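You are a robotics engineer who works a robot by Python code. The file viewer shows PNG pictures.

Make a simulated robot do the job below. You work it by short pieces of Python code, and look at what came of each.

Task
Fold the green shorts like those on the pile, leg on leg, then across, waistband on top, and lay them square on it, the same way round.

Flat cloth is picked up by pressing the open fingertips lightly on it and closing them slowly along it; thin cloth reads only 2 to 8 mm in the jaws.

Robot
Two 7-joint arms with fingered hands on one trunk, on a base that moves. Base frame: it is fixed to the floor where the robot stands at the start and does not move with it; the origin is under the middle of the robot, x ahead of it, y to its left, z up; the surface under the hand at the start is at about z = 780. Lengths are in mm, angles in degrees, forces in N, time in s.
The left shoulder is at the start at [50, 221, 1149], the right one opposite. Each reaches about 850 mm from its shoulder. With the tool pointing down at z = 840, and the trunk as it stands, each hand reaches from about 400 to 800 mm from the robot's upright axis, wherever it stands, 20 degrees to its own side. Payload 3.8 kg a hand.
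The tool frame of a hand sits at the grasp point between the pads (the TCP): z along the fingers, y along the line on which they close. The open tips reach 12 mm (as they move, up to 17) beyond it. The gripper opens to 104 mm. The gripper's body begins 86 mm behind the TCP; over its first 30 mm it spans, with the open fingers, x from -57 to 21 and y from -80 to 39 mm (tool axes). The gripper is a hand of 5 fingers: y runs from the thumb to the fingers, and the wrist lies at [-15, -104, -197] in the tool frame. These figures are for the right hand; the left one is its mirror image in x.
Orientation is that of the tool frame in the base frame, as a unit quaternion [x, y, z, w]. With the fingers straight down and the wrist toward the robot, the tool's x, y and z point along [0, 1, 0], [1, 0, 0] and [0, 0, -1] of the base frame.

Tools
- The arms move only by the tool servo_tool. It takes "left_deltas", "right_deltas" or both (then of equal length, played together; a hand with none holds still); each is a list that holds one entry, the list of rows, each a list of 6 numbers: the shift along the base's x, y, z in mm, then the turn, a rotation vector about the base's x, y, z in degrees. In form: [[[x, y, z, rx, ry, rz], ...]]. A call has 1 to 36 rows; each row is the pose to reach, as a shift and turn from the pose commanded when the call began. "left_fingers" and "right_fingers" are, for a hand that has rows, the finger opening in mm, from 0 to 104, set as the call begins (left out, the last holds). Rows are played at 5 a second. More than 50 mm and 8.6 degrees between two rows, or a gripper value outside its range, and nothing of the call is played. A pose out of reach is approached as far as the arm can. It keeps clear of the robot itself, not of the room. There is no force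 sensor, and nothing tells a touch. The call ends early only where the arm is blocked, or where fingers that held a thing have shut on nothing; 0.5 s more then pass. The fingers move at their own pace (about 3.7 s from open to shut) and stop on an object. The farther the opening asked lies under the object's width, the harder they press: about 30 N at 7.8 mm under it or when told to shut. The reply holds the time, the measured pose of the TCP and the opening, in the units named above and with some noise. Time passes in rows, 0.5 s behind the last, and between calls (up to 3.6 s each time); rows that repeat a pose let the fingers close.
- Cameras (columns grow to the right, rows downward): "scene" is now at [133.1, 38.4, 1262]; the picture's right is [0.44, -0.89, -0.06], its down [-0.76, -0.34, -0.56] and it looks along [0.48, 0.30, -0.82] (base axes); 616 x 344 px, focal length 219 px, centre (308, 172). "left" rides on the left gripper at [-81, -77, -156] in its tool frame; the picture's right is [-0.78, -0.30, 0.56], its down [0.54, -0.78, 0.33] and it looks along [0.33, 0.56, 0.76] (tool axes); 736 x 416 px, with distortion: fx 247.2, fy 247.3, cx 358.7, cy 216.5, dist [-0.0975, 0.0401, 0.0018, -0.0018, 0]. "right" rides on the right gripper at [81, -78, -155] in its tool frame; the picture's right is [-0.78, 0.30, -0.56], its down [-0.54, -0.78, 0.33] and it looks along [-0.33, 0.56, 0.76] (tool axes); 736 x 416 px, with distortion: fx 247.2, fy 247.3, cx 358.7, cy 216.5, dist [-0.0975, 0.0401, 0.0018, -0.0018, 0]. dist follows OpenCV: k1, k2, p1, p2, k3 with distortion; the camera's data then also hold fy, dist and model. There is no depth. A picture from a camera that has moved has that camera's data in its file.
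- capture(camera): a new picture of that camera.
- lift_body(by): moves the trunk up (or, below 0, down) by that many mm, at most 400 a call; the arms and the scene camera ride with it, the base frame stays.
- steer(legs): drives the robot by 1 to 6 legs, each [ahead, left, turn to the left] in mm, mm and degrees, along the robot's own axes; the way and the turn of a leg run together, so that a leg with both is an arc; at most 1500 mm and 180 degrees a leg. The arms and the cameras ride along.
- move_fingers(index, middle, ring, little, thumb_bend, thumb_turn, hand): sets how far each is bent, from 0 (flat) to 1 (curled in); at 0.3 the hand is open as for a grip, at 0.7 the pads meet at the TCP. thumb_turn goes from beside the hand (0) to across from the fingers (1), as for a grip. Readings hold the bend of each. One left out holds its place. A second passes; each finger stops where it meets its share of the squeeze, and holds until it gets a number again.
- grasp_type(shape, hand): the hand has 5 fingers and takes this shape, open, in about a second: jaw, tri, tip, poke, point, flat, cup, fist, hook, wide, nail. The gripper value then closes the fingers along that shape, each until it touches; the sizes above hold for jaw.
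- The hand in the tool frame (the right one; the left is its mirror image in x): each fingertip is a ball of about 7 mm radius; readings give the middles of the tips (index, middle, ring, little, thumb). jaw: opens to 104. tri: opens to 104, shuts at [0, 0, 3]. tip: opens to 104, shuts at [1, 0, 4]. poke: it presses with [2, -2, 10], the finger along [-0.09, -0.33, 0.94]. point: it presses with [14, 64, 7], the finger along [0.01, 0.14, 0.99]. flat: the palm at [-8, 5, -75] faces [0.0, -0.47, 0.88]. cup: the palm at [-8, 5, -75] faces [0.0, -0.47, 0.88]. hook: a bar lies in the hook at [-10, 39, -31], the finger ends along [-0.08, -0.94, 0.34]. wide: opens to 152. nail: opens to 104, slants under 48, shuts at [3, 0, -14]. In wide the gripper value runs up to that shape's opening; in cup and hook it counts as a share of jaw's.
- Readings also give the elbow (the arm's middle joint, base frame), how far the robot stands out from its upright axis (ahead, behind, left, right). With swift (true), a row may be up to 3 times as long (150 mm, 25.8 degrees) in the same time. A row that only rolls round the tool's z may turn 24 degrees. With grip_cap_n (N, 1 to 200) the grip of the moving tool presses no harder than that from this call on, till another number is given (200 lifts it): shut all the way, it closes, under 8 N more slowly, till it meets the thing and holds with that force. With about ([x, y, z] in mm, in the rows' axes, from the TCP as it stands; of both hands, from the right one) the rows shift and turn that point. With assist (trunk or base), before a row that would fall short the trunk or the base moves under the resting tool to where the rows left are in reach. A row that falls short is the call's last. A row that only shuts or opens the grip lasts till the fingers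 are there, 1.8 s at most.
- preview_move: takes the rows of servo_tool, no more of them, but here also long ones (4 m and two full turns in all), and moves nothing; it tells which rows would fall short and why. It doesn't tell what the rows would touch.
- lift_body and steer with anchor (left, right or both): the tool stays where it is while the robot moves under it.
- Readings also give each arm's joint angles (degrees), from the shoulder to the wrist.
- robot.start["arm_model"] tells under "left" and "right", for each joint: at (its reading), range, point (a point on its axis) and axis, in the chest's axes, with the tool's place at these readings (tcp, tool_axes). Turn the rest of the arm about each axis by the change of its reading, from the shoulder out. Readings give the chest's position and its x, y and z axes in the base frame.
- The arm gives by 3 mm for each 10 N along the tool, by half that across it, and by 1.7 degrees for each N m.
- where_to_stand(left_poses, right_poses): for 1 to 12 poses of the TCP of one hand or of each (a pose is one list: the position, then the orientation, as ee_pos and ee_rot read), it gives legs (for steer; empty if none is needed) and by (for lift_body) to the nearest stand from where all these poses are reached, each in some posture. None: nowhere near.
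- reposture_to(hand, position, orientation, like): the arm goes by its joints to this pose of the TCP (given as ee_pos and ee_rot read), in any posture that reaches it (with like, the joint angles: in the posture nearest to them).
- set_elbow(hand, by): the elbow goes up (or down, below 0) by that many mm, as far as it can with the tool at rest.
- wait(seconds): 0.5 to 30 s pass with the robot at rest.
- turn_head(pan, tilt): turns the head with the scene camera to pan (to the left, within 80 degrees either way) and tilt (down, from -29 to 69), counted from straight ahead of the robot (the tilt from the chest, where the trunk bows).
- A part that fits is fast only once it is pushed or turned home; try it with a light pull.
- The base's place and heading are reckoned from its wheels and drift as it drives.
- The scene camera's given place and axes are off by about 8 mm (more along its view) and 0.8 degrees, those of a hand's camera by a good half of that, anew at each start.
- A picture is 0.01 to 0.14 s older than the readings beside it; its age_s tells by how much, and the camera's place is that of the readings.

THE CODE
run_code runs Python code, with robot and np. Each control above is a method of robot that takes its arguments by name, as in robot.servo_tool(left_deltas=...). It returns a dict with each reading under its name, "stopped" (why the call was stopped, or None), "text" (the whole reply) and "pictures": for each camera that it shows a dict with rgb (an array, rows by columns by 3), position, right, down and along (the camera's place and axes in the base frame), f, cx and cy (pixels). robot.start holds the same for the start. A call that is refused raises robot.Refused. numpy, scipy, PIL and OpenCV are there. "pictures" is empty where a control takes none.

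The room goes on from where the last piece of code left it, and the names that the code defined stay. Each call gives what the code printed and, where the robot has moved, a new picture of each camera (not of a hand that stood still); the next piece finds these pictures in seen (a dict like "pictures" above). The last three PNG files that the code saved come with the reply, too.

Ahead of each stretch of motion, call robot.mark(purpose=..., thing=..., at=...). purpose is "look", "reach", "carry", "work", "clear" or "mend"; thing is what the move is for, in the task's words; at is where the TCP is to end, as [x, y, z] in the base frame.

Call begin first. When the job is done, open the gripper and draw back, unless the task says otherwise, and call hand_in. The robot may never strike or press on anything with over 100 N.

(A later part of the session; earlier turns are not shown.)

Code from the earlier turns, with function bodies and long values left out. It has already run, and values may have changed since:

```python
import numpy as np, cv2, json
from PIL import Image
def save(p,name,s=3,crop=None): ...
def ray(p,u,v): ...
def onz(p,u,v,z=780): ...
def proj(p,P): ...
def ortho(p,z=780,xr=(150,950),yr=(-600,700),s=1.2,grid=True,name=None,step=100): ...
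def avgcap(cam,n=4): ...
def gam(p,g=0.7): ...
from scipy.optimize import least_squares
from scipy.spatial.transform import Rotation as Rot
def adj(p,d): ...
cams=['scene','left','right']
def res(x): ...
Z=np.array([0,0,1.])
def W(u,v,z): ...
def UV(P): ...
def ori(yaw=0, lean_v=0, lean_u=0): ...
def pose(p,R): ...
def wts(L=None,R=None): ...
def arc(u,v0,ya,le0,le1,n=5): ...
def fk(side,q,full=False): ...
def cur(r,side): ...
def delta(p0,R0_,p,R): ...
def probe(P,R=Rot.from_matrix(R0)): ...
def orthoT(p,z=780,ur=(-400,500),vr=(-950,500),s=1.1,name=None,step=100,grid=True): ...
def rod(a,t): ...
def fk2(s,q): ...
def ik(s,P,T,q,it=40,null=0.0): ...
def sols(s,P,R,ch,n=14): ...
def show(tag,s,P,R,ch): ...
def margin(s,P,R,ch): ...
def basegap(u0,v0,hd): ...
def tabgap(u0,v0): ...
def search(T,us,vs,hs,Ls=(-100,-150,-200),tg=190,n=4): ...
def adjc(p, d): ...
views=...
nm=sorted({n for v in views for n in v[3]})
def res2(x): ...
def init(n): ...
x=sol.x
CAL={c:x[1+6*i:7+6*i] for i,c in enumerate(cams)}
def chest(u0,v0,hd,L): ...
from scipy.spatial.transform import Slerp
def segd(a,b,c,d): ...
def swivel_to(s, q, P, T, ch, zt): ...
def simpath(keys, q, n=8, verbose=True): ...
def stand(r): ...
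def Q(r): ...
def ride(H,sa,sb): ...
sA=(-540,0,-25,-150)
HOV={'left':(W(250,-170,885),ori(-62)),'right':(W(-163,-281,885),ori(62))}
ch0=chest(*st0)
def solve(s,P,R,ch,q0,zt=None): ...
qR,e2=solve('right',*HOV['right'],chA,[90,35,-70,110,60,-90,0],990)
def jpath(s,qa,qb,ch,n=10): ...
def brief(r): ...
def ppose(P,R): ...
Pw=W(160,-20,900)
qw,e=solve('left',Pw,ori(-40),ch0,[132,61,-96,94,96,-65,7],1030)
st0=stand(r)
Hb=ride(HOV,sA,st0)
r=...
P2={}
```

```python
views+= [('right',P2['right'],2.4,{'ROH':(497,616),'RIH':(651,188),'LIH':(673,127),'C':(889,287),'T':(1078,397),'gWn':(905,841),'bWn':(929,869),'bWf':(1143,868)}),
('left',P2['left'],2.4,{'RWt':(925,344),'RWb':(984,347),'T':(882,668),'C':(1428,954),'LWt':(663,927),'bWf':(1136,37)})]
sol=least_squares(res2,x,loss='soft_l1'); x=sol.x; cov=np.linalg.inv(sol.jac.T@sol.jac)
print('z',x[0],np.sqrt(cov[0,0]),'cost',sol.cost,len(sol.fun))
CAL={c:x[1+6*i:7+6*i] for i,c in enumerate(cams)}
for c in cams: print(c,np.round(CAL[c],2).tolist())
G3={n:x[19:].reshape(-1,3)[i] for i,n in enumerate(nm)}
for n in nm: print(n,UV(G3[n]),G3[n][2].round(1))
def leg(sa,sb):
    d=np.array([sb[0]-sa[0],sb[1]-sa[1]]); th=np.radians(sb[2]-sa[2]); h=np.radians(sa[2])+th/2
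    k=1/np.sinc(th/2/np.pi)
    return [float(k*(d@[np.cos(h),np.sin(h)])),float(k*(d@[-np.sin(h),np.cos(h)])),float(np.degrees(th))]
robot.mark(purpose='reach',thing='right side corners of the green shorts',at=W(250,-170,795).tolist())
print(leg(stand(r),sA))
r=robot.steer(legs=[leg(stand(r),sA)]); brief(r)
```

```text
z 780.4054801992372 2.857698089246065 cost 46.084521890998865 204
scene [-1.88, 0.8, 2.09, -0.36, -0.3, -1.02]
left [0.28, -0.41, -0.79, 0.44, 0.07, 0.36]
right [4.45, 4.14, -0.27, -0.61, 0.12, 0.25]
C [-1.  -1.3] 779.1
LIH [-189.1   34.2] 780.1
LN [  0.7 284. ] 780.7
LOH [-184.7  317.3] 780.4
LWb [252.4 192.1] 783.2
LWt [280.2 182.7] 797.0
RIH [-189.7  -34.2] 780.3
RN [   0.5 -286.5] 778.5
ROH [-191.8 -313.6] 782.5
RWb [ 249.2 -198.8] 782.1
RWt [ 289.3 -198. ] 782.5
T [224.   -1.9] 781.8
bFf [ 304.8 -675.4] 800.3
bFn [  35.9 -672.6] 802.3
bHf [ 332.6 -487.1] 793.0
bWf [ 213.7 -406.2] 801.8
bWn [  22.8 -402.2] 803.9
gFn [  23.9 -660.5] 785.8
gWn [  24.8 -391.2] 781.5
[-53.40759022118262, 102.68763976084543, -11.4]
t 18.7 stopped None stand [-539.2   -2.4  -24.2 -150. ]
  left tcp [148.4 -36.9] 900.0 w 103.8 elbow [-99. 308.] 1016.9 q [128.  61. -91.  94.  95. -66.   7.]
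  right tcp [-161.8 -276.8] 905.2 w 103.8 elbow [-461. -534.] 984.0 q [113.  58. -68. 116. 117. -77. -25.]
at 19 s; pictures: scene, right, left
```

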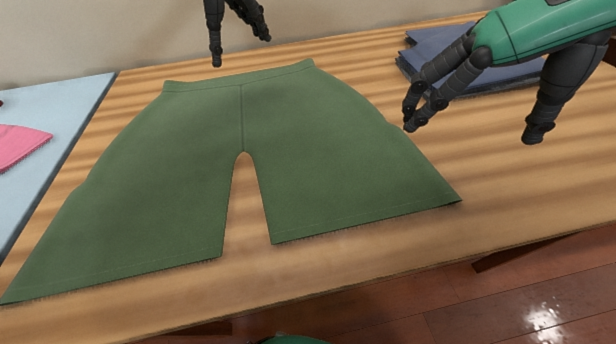

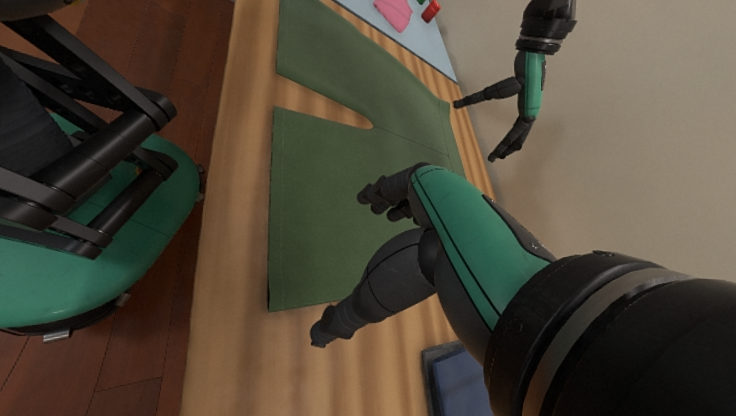

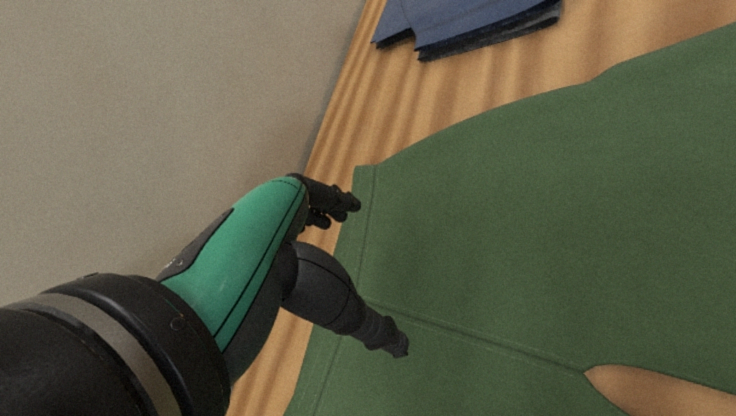

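```python
CMD={s:cur(r,s) for s in ['left','right']}
def sync(r):
    for s in CMD: CMD[s]=cur(r,s)
from scipy.interpolate import PchipInterpolator
def plan(way,n,ease=True):
    # way: {side:[(P,R),...]} through-points; returns n poses per side
    out={}
    t=np.linspace(0,1,n+1)[1:]
    if ease: t=0.35*t+0.65*(3*t*t-2*t**3)
    L=0
    for s,w in way.items():
        Ps=np.array([CMD[s][0]]+[a[0] for a in w]); Rs=Rot.concatenate([CMD[s][1]]+[a[1] for a in w])
        d=np.maximum(np.linalg.norm(np.diff(Ps,axis=0),axis=1),5*np.degrees((Rs[1:]*Rs[:-1].inv()).magnitude()))
        L=np.maximum(L,d+1e-3)
    k=np.r_[0,np.cumsum(L)]/L.sum()
    for s,w in way.items():
        Ps=np.array([CMD[s][0]]+[a[0] for a in w]); Rs=Rot.concatenate([CMD[s][1]]+[a[1] for a in w])
        k[-1]=1; tt=np.clip(t,0,1)
        loc=np.c_[UV(Ps),Ps[:,2]]; f=PchipInterpolator(k,loc)(tt); Rr_=Slerp(k,Rs)(tt)
        out[s]=[(W(*f[i]),Rr_[i]) for i in range(n)]
    return out
def rows(poses): return {s+'_deltas':[[delta(*CMD[s],P,R) for P,R in ps]] for s,ps in poses.items()}
def prev(poses):
    t=robot.preview_move(**rows(poses))['text']; print('\n'.join(l for l in t.split('\n') if 'fingertips at' not in l)); return 'every row is in reach' in t and 'short' not in t
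def play(poses,**kw):
    global r
    r=robot.servo_tool(**rows(poses),**kw)
    if r['stopped']: print('STOPPED',r['stopped']); sync(r)
    else:
        for s,ps in poses.items(): CMD[s]=ps[-1]
    brief(r)
    for s in poses:
        P,R=cur(r,s); print('  err',s,P-CMD[s][0],np.degrees((R*CMD[s][1].inv()).as_rotvec()))
    return r
def tips(r,s):
    P,R=cur(r,s); T=P+R.apply(r[s+'_fingertips']); return np.c_[UV(T),T[:,2]]
ps=plan({'left':[(W(250,-170,828),ori(-62))],'right':[(W(-163,-281,828),ori(62))]},10)
if prev(ps):
    play(ps,left_fingers=52,right_fingers=52)
    for s in CMD: print(s,r[s+'_fingertips']); print(tips(r,s))
```

```text
every row is in reach
t 21.2 stopped None stand [-539.3   -2.3  -24.2 -150. ]
  left tcp [ 249.7 -170.3] 827.6 w 51.8 elbow [-54. 117.] 993.2 q [116.  23. -87.  39. 103. -62. -24.]
  right tcp [-163.3 -281.6] 827.7 w 52.1 elbow [-481. -539.] 957.0 q [104.  62. -72. 121. 110. -69. -29.]
  err left [-0.2 -0.4 -0.4] [0.2 0.1 0.2]
  err right [-0.2 -0.7 -0.3] [0.  0.2 0.1]
left [[-6.2, 32.1, 4.6], [11.3, 32.3, 3.5], [27.1, 33.6, 0.2], [42.1, 36.1, -12.9], [0.2, -33.5, 3.5]]
[[ 259.4 -201.5  822.9]
 [ 274.9 -193.4  824. ]
 [ 289.5 -187.1  827.3]
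 [ 303.9 -182.3  840.4]
 [ 234.1 -140.7  824.2]]
right [[6.7, 33.0, 3.6], [-10.9, 33.5, 4.5], [-26.5, 33.8, -0.3], [-42.0, 35.8, -12.3], [0.1, -34.3, 3.6]]
[[-153.8 -249.3  824.1]
 [-138.  -257.1  823.1]
 [-124.1 -264.1  827.9]
 [-109.4 -269.6  839.8]
 [-179.5 -311.9  824.1]]
at 21 s; pictures: scene, right, left
```

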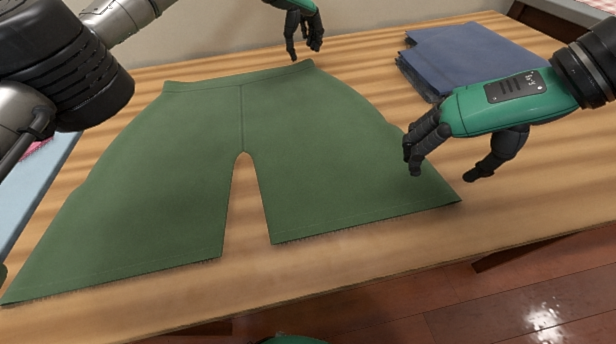

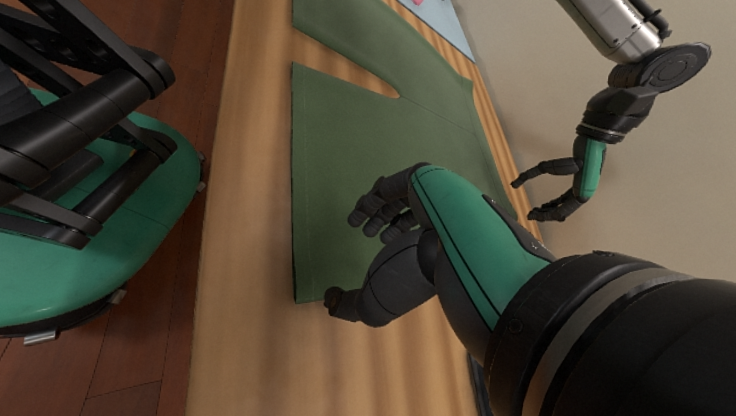

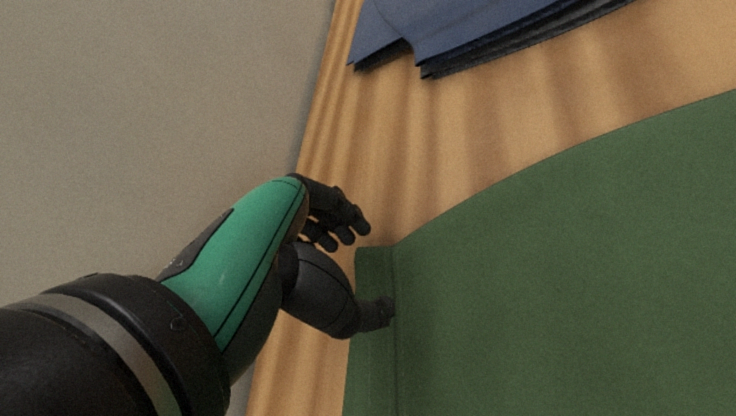

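```python
def cal(p,c): return adjc(p,CAL[c])
def land(c,r,z=781,ur=None,vr=None,s=4,n=3):
    p,_=avgcap(c,n); q=cal(gam(p,0.7),c); T=tips(r,c)
    cu,cv=T[[0,4],:2].mean(0); ur=ur or (int(cu-100),int(cu+100)); vr=vr or (int(cv-100),int(cv+100))
    im=orthoT(q,z=z,ur=ur,vr=vr,s=s,step=50)
    for t in T: cv2.circle(im,(int((vr[1]-t[1])*s),int((ur[1]-t[0])*s)),int(7*s),(255,0,0),1)
    return im,p
a,pl=land('left',r); b,pr=land('right',r)
Image.fromarray(np.hstack([a,b])).save('a.png')
def over(p,c,r,crop=(260,130,480,380),s=4):
    im=cv2.resize(gam(p,0.6)['rgb'],None,fx=s,fy=s,interpolation=cv2.INTER_CUBIC); q=cal(p,c)
    for t in tips(r,c):
        P=W(*t); uv=(proj(q,P)+.5)*s; rad=7*247/((P-q['position'])@q['along'])*s
        cv2.circle(im,tuple(int(k) for k in uv),int(rad),(255,0,0),1)
    return im[crop[1]*s:crop[3]*s,crop[0]*s:crop[2]*s]
Image.fromarray(np.hstack([over(pl,'left',r),over(pr,'right',r)])).save('b.png')
```

```text
at 21 s; pictures: a.png, b.png
```

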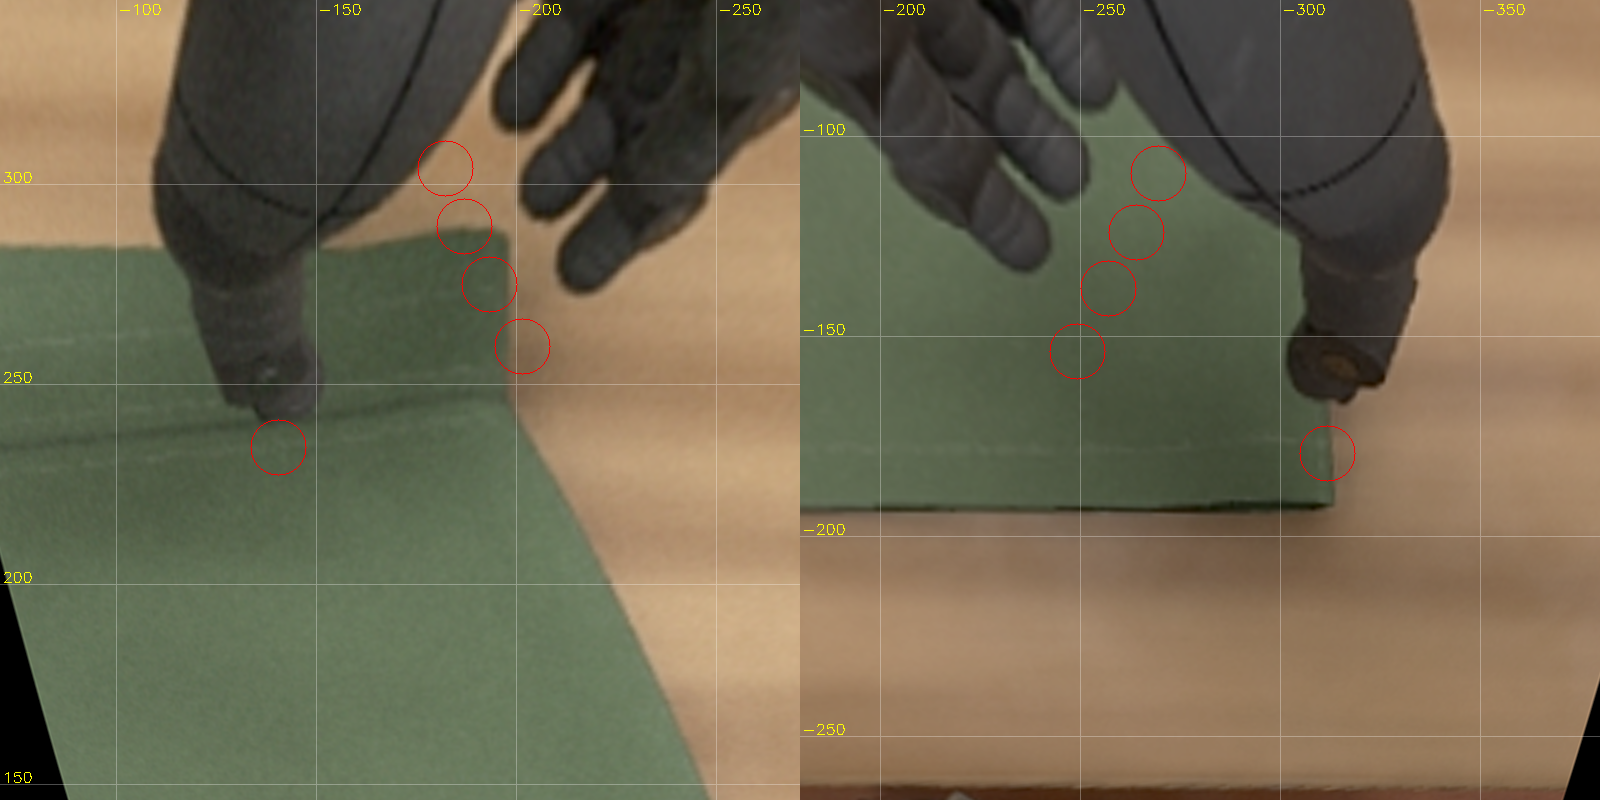

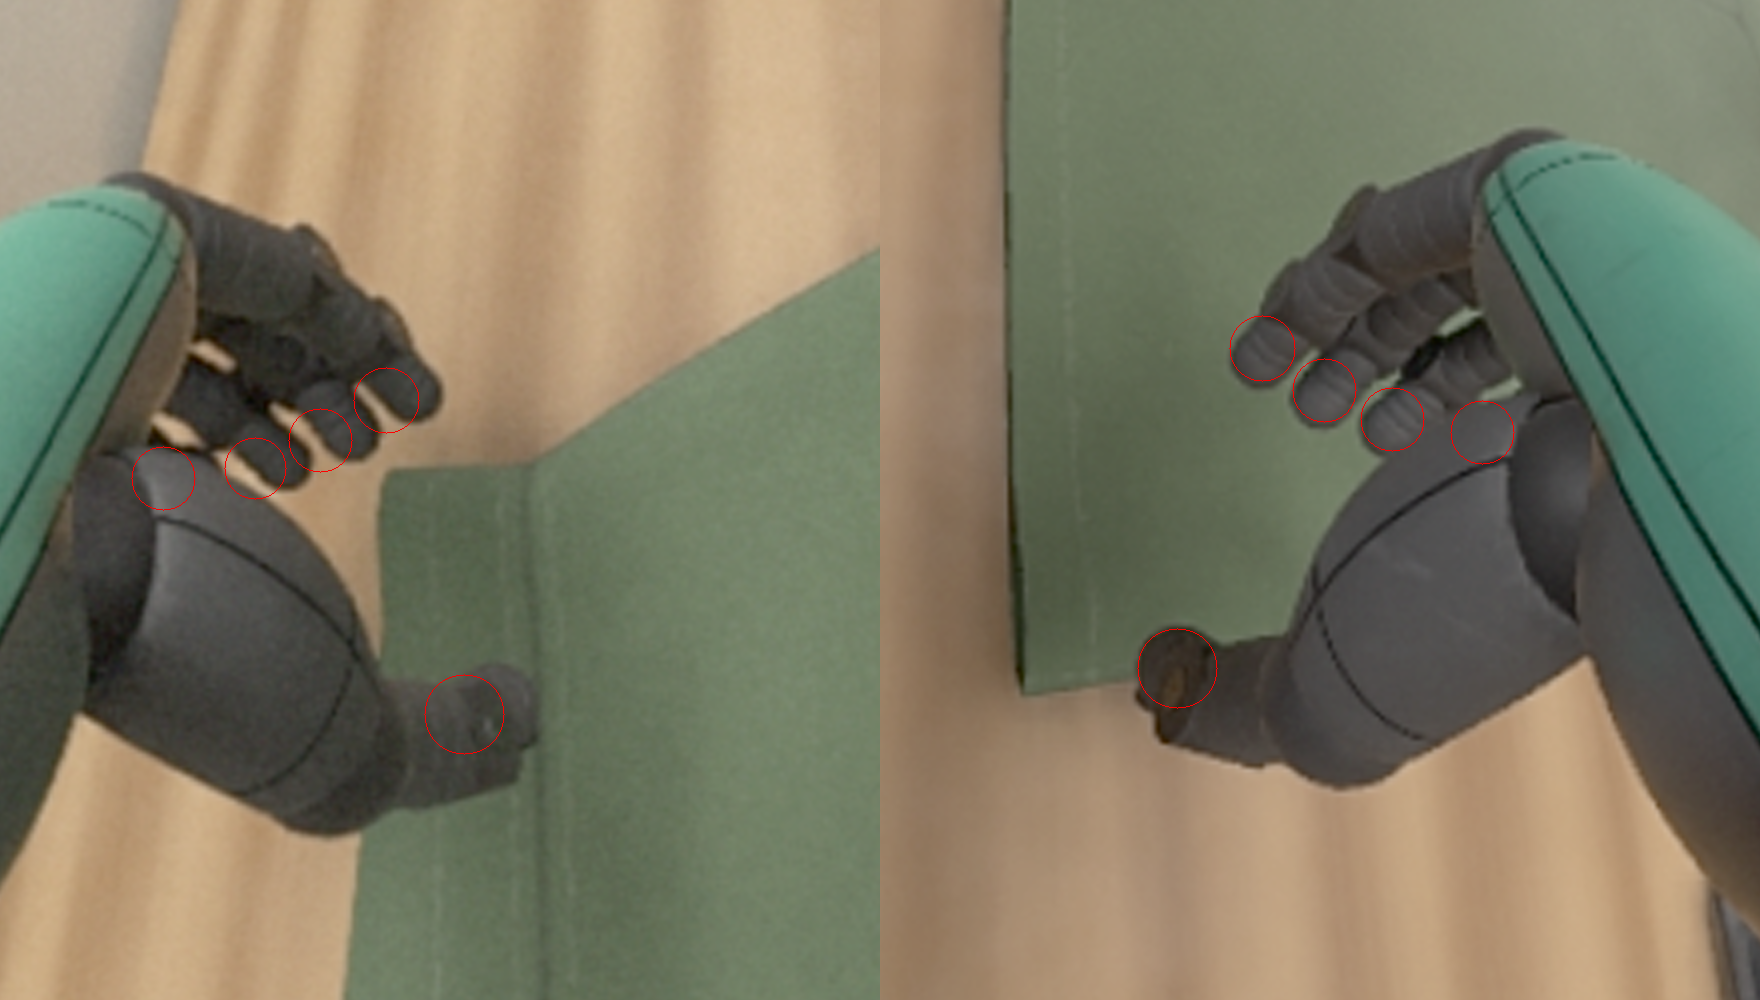

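```python
ps=plan({'left':[(W(252,-167,790),ori(-62))],'right':[(W(-165,-277,790),ori(62))]},6)
play(ps)
for s in CMD: print(s,r[s+'_fingertips'],r[s+'_bend'])
```

```text
t 22.9 stopped None stand [-539.3   -2.3  -24.2 -150. ]
  left tcp [ 251.8 -167.3] 791.3 w 51.8 elbow [-53. 122.] 975.1 q [112.  24. -87.  40. 102. -58. -25.]
  right tcp [-165.  -277.8] 792.1 w 52.1 elbow [-486. -538.] 949.1 q [101.  63. -75. 123. 107. -64. -30.]
  err left [-0.1 -0.3  1.3] [ 0.2 -0.2  0.2]
  err right [ 0.2 -0.8  2.1] [ 0.3 -0.   0. ]
left [[-6.2, 32.1, 4.6], [11.3, 32.3, 3.5], [27.1, 33.6, 0.2], [42.1, 36.1, -12.9], [0.2, -33.5, 3.5]] [0.5, 0.5, 0.5, 0.5, 0.5, 1.0]
right [[6.7, 33.0, 3.6], [-10.9, 33.5, 4.5], [-26.5, 33.8, -0.3], [-42.0, 35.8, -12.3], [0.1, -34.3, 3.6]] [0.5, 0.5, 0.5, 0.5, 0.5, 1.0]
at 23 s; pictures: scene, right, left
```

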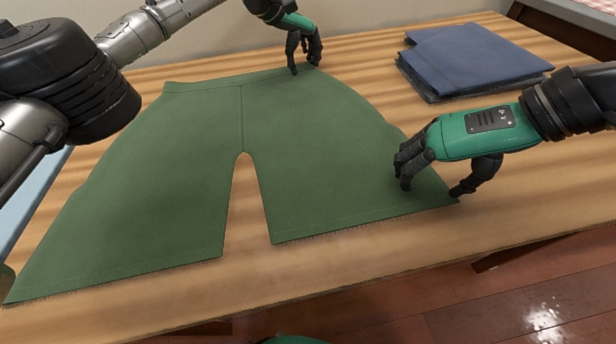

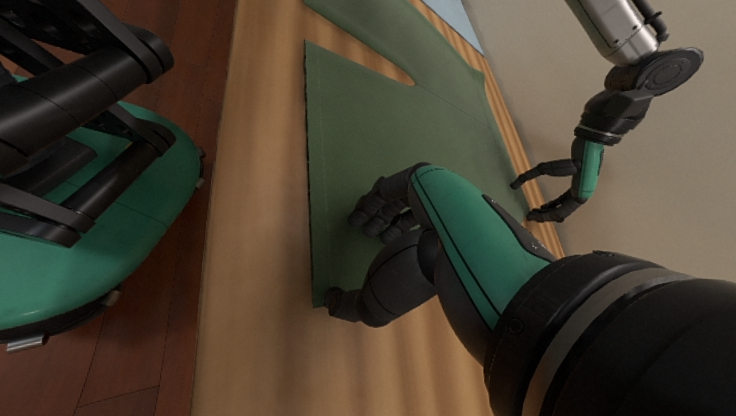

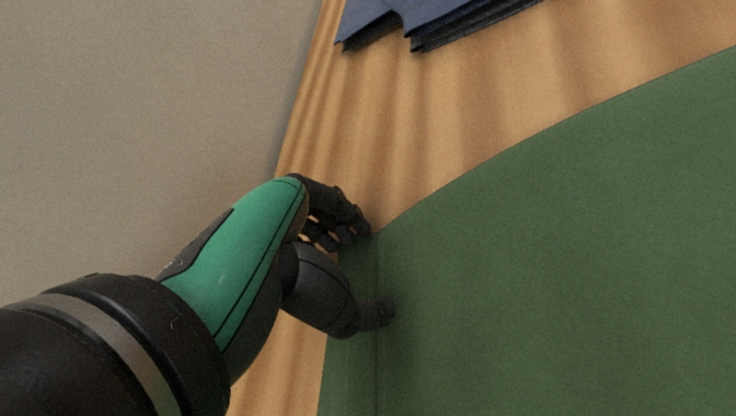

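```python
def closing(dirs,amt,n=9,hold=3,dz=0):
    out={}
    for s,d in dirs.items():
        P,R=CMD[s]; y=R.apply([0,1,0]); y[2]=0
        out[s]=[(P+(d*amt*y+dz*Z)*min(1,(i+1)/n),R) for i in range(n+hold)]
    return out
play(closing({'left':-1,'right':1},22),left_fingers=0,right_fingers=0)
for s in CMD: print(s,r[s+'_fingertips'],r[s+'_bend'])
def zoomh(name='z.png',crop=(230,110,500,400),s=3.2,n=2):
    ims=[]
    for c in ['left','right']:
        p,_=avgcap(c,n); im=gam(p,0.6)['rgb'][crop[1]:crop[3],crop[0]:crop[2]]
        ims.append(cv2.resize(im,None,fx=s,fy=s,interpolation=cv2.INTER_CUBIC))
    Image.fromarray(np.hstack(ims)).save(name)
def zooms(name='s.png',n=2):
    p,_=avgcap('scene',n); save(gam(p,0.8),name,3); return p
zoomh(); zooms();
```

```text
t 25.8 stopped None stand [-539.3   -2.3  -24.2 -150. ]
  left tcp [ 240.8 -147.1] 791.9 w 0.0 elbow [-50. 158.] 974.1 q [112.  31. -87.  51. 101. -58. -21.]
  right tcp [-155.1 -257.5] 792.8 w 0.0 elbow [-465. -535.] 946.9 q [101.  59. -76. 122. 104. -64. -27.]
  err left [-1.   0.3  1.9] [ 0.3 -0.   0.2]
  err right [-0.4  0.   2.8] [ 0.2 -0.1  0.1]
left [[-6.8, 3.5, 5.1], [11.4, 4.9, 4.5], [28.5, 0.0, -0.5], [42.6, 0.2, -12.2], [-0.6, -11.4, 3.3]] [0.69, 0.7, 0.72, 0.72, 0.69, 1.0]
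right [[3.1, 8.8, 4.4], [-13.0, 5.4, 4.4], [-28.1, 2.1, 1.1], [-42.5, 3.2, -12.3], [-1.5, -7.5, 3.0]] [0.69, 0.7, 0.71, 0.71, 0.7, 1.0]
at 26 s; pictures: scene, right, left, z.png, s.png
```

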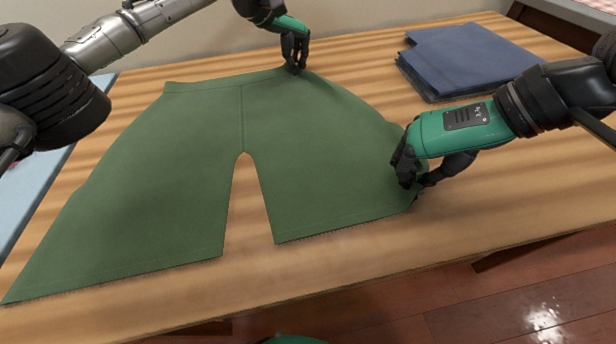

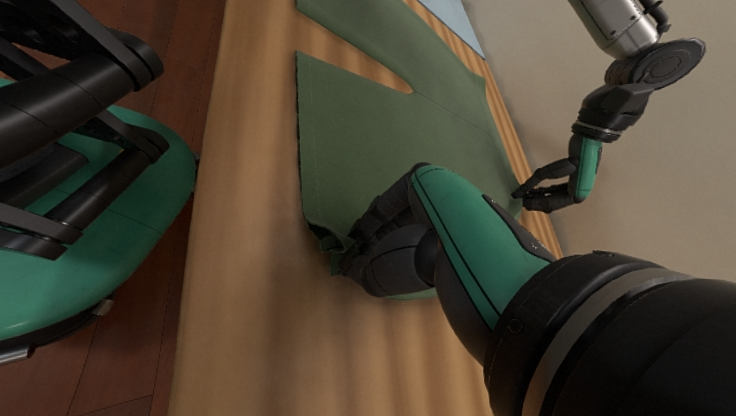

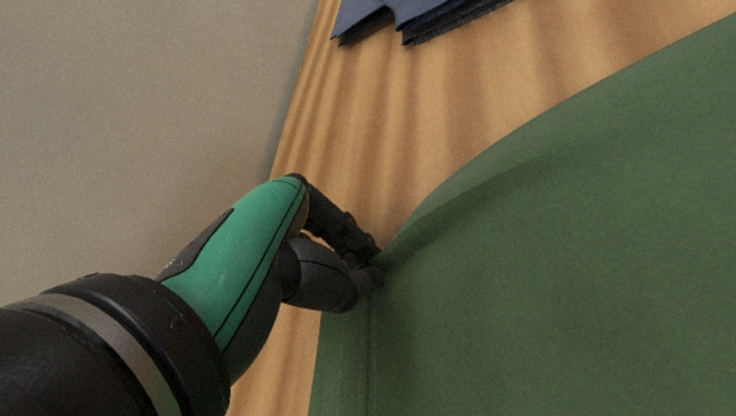

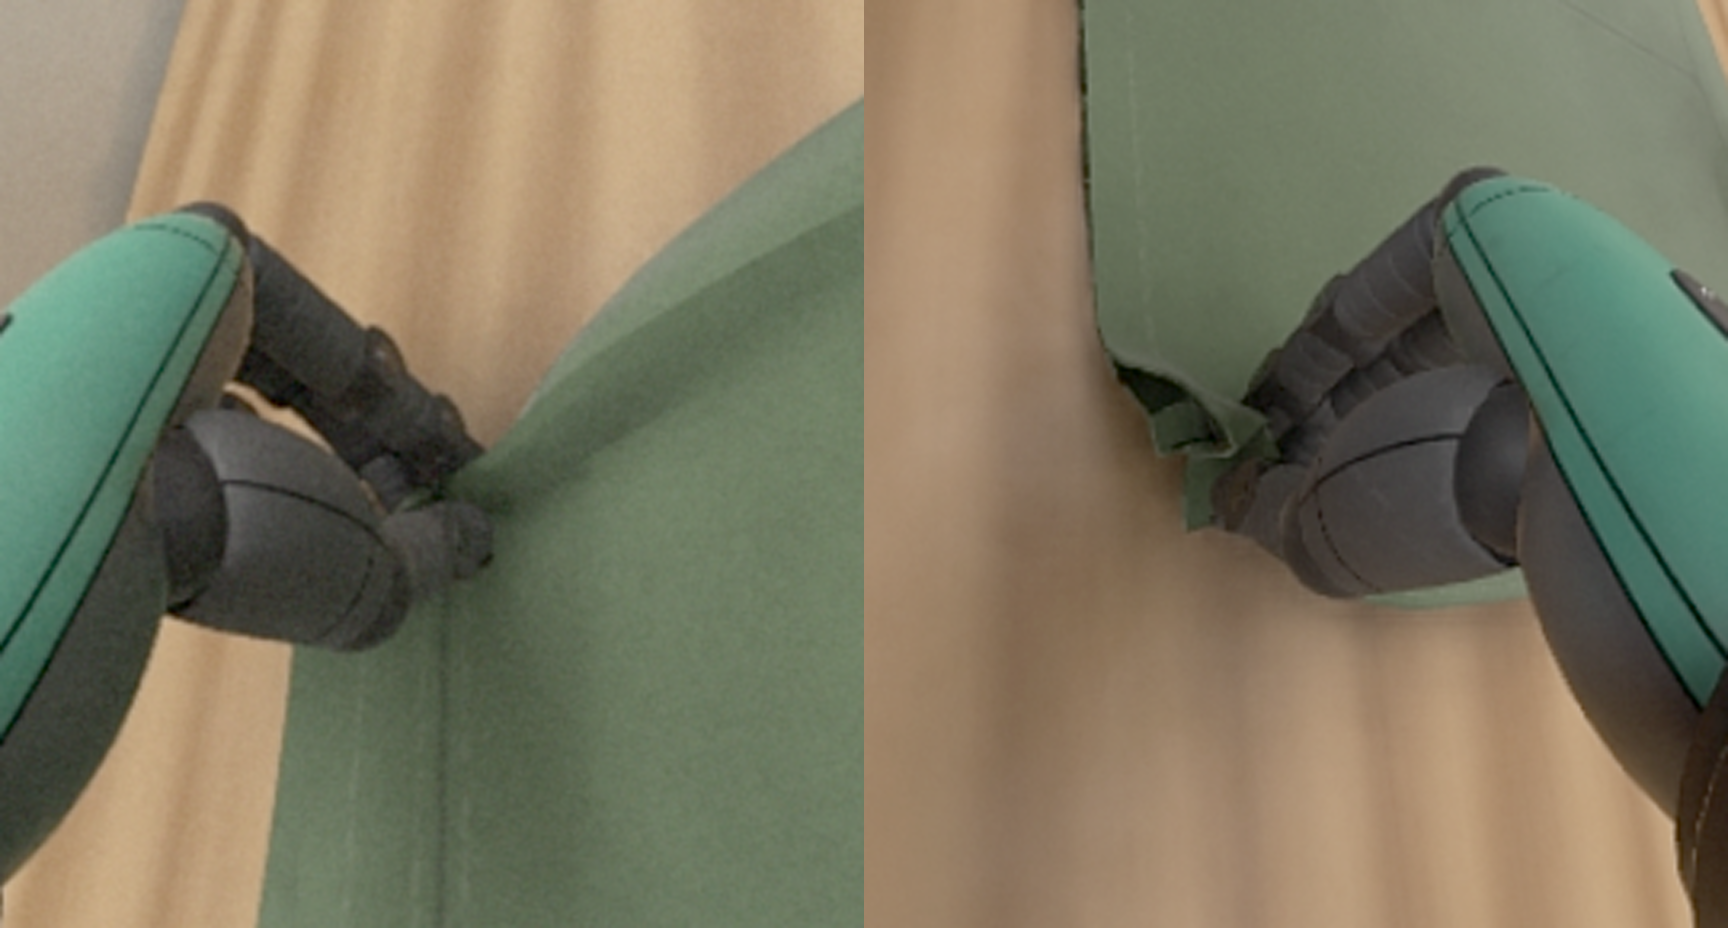

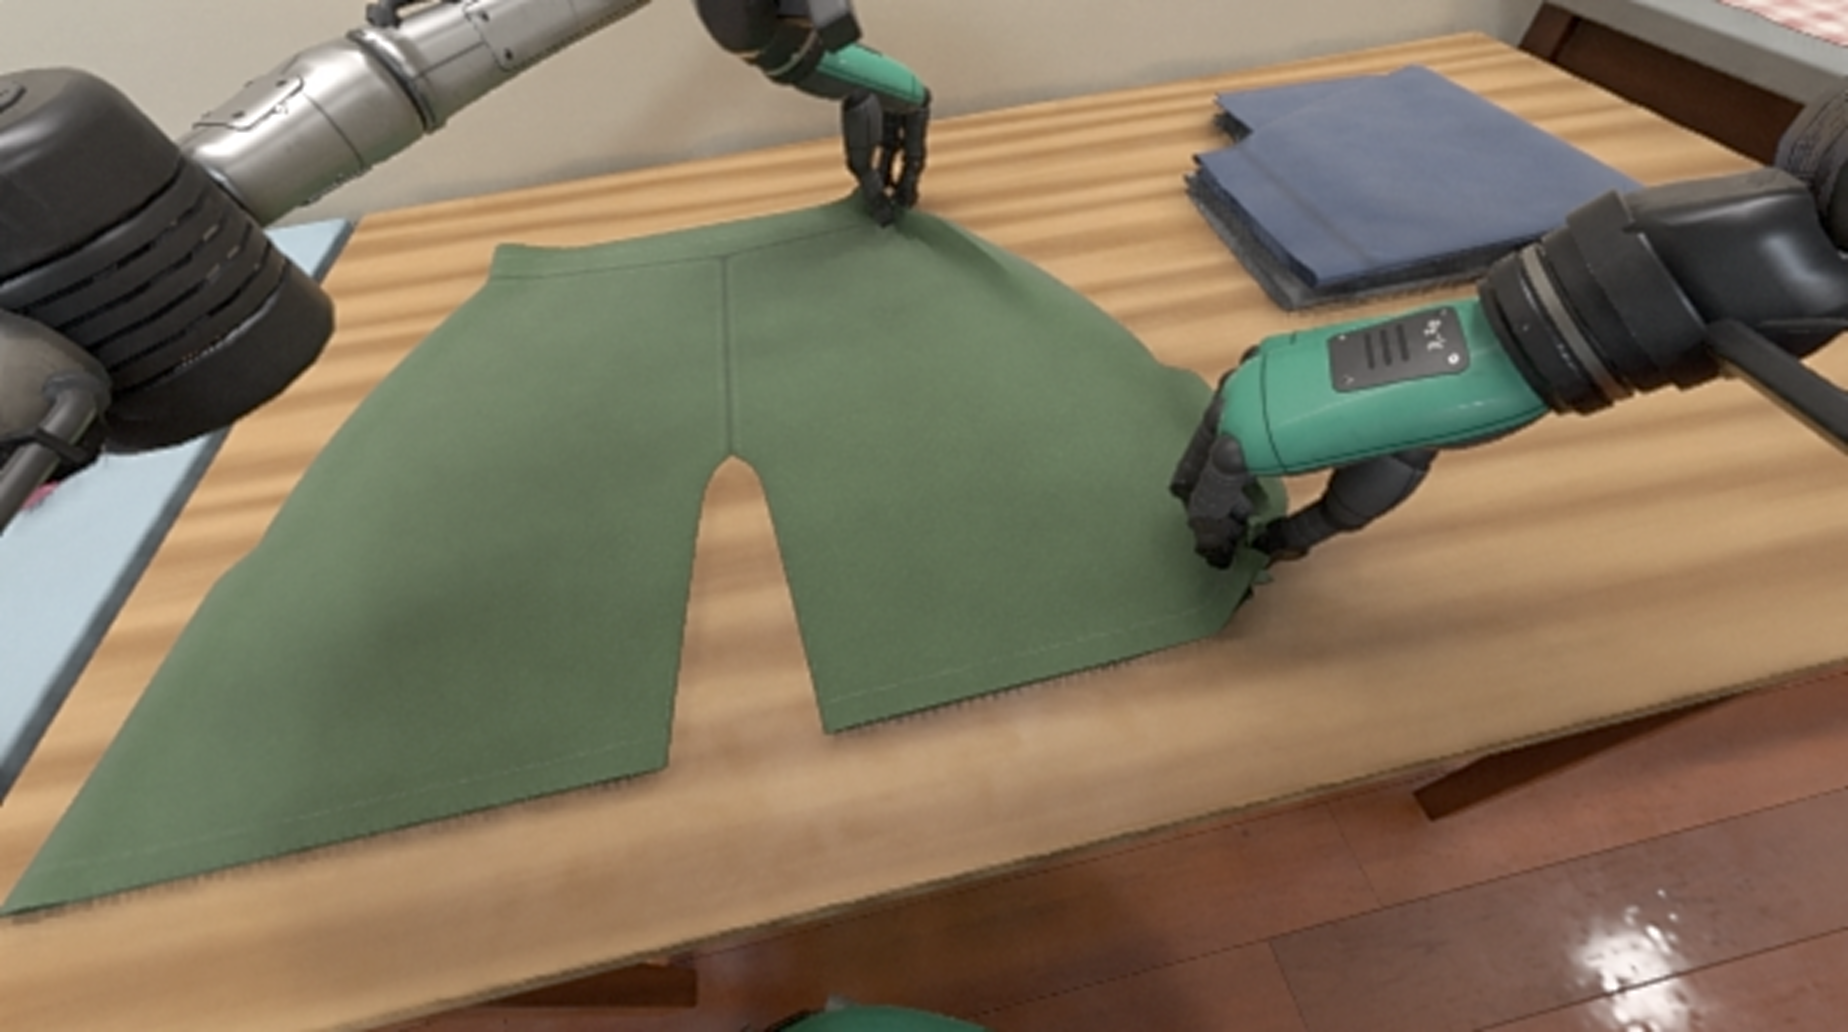

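```python
robot.mark(purpose='work',thing='green shorts: fold right leg on left leg',at=W(240,148,812).tolist())
ps=plan({'left':[(W(239,-138,830),ori(-62,3))],'right':[(W(-153,-232,860),ori(62,4))]},6)
play(ps); zoomh(); zooms();
```

```text
t 27.6 stopped None stand [-539.3   -2.3  -24.2 -150. ]
  left tcp [ 238.9 -138. ] 830.4 w 0.0 elbow [-52. 176.] 988.9 q [115.  34. -87.  54. 104. -59. -21.]
  right tcp [-153.1 -232.4] 860.0 w 0.0 elbow [-430. -526.] 977.0 q [111.  52. -73. 121. 106. -72. -17.]
  err left [-0.1 -0.   0.4] [ 0.2  0.  -0. ]
  err right [-0.  -0.5  0. ] [0.2 0.  0.1]
at 28 s; pictures: scene, right, left, z.png, s.png
```

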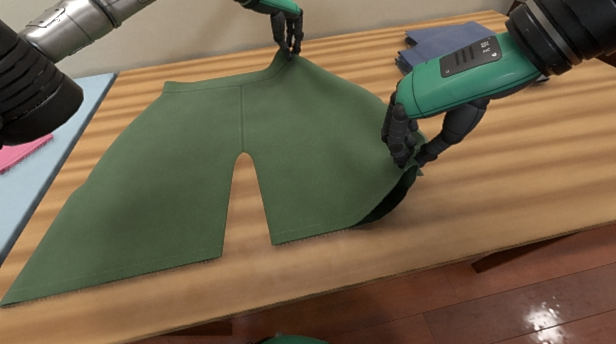

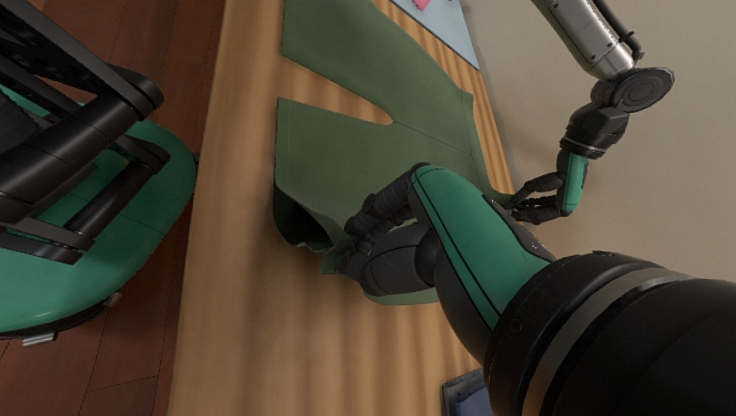

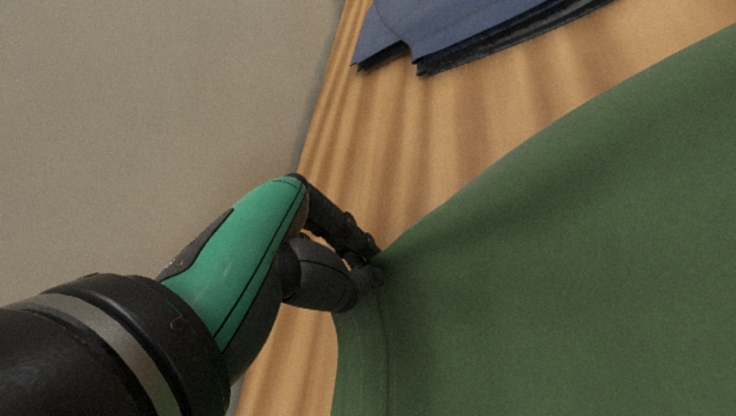

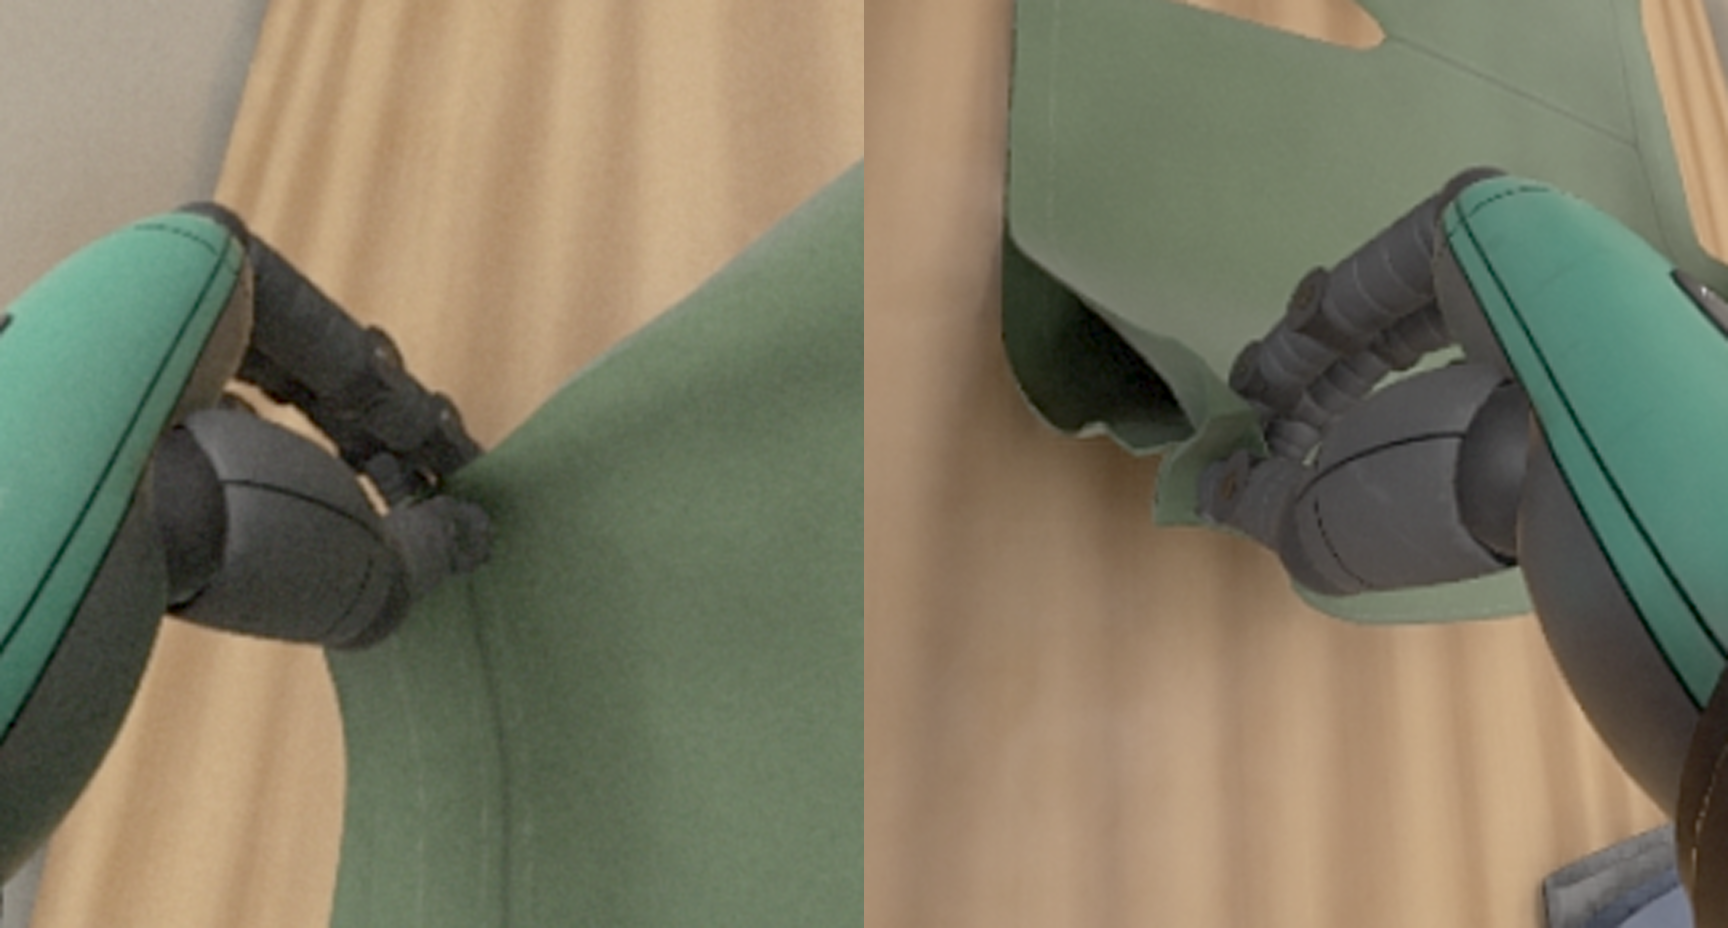

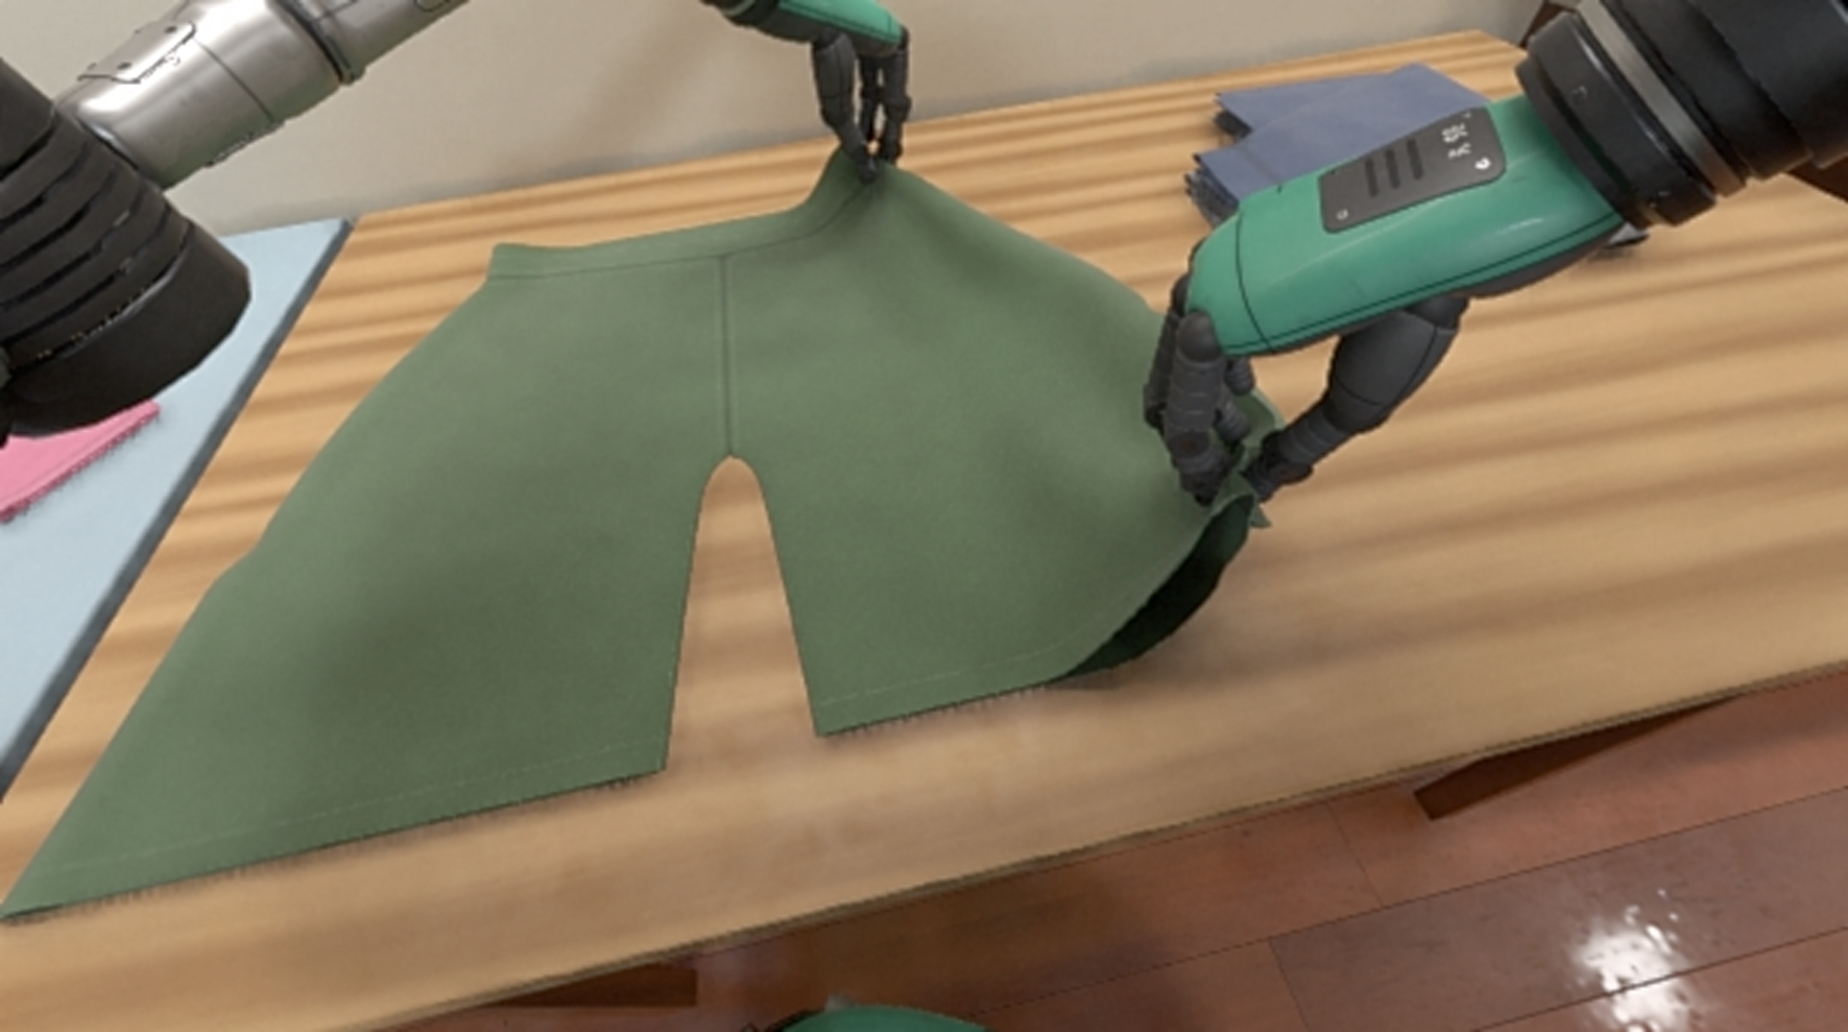

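```python
ps=plan({'left':[(W(237,-108,878),ori(-62,10))],'right':[(W(-149,-112,1000),ori(62,18))]},9)
if prev(ps):
    play(ps); zooms();
```

```text
every row is in reach
t 30.7 stopped None stand [-539.3   -2.3  -24.2 -150. ]
  left tcp [ 236.4 -108.8] 877.4 w 0.0 elbow [-58. 217.] 993.3 q [116.  42. -82.  60. 107. -60. -22.]
  right tcp [-148.9 -112.5] 999.3 w 0.0 elbow [-322. -419.] 1091.9 q [135.  19. -70. 103. 110. -89.   2.]
  err left [-0.4 -0.9 -0.6] [0.3 0.1 0.1]
  err right [ 0.2 -0.4 -0.7] [0.3 0.1 0.1]
at 31 s; pictures: scene, right, left, s.png
```

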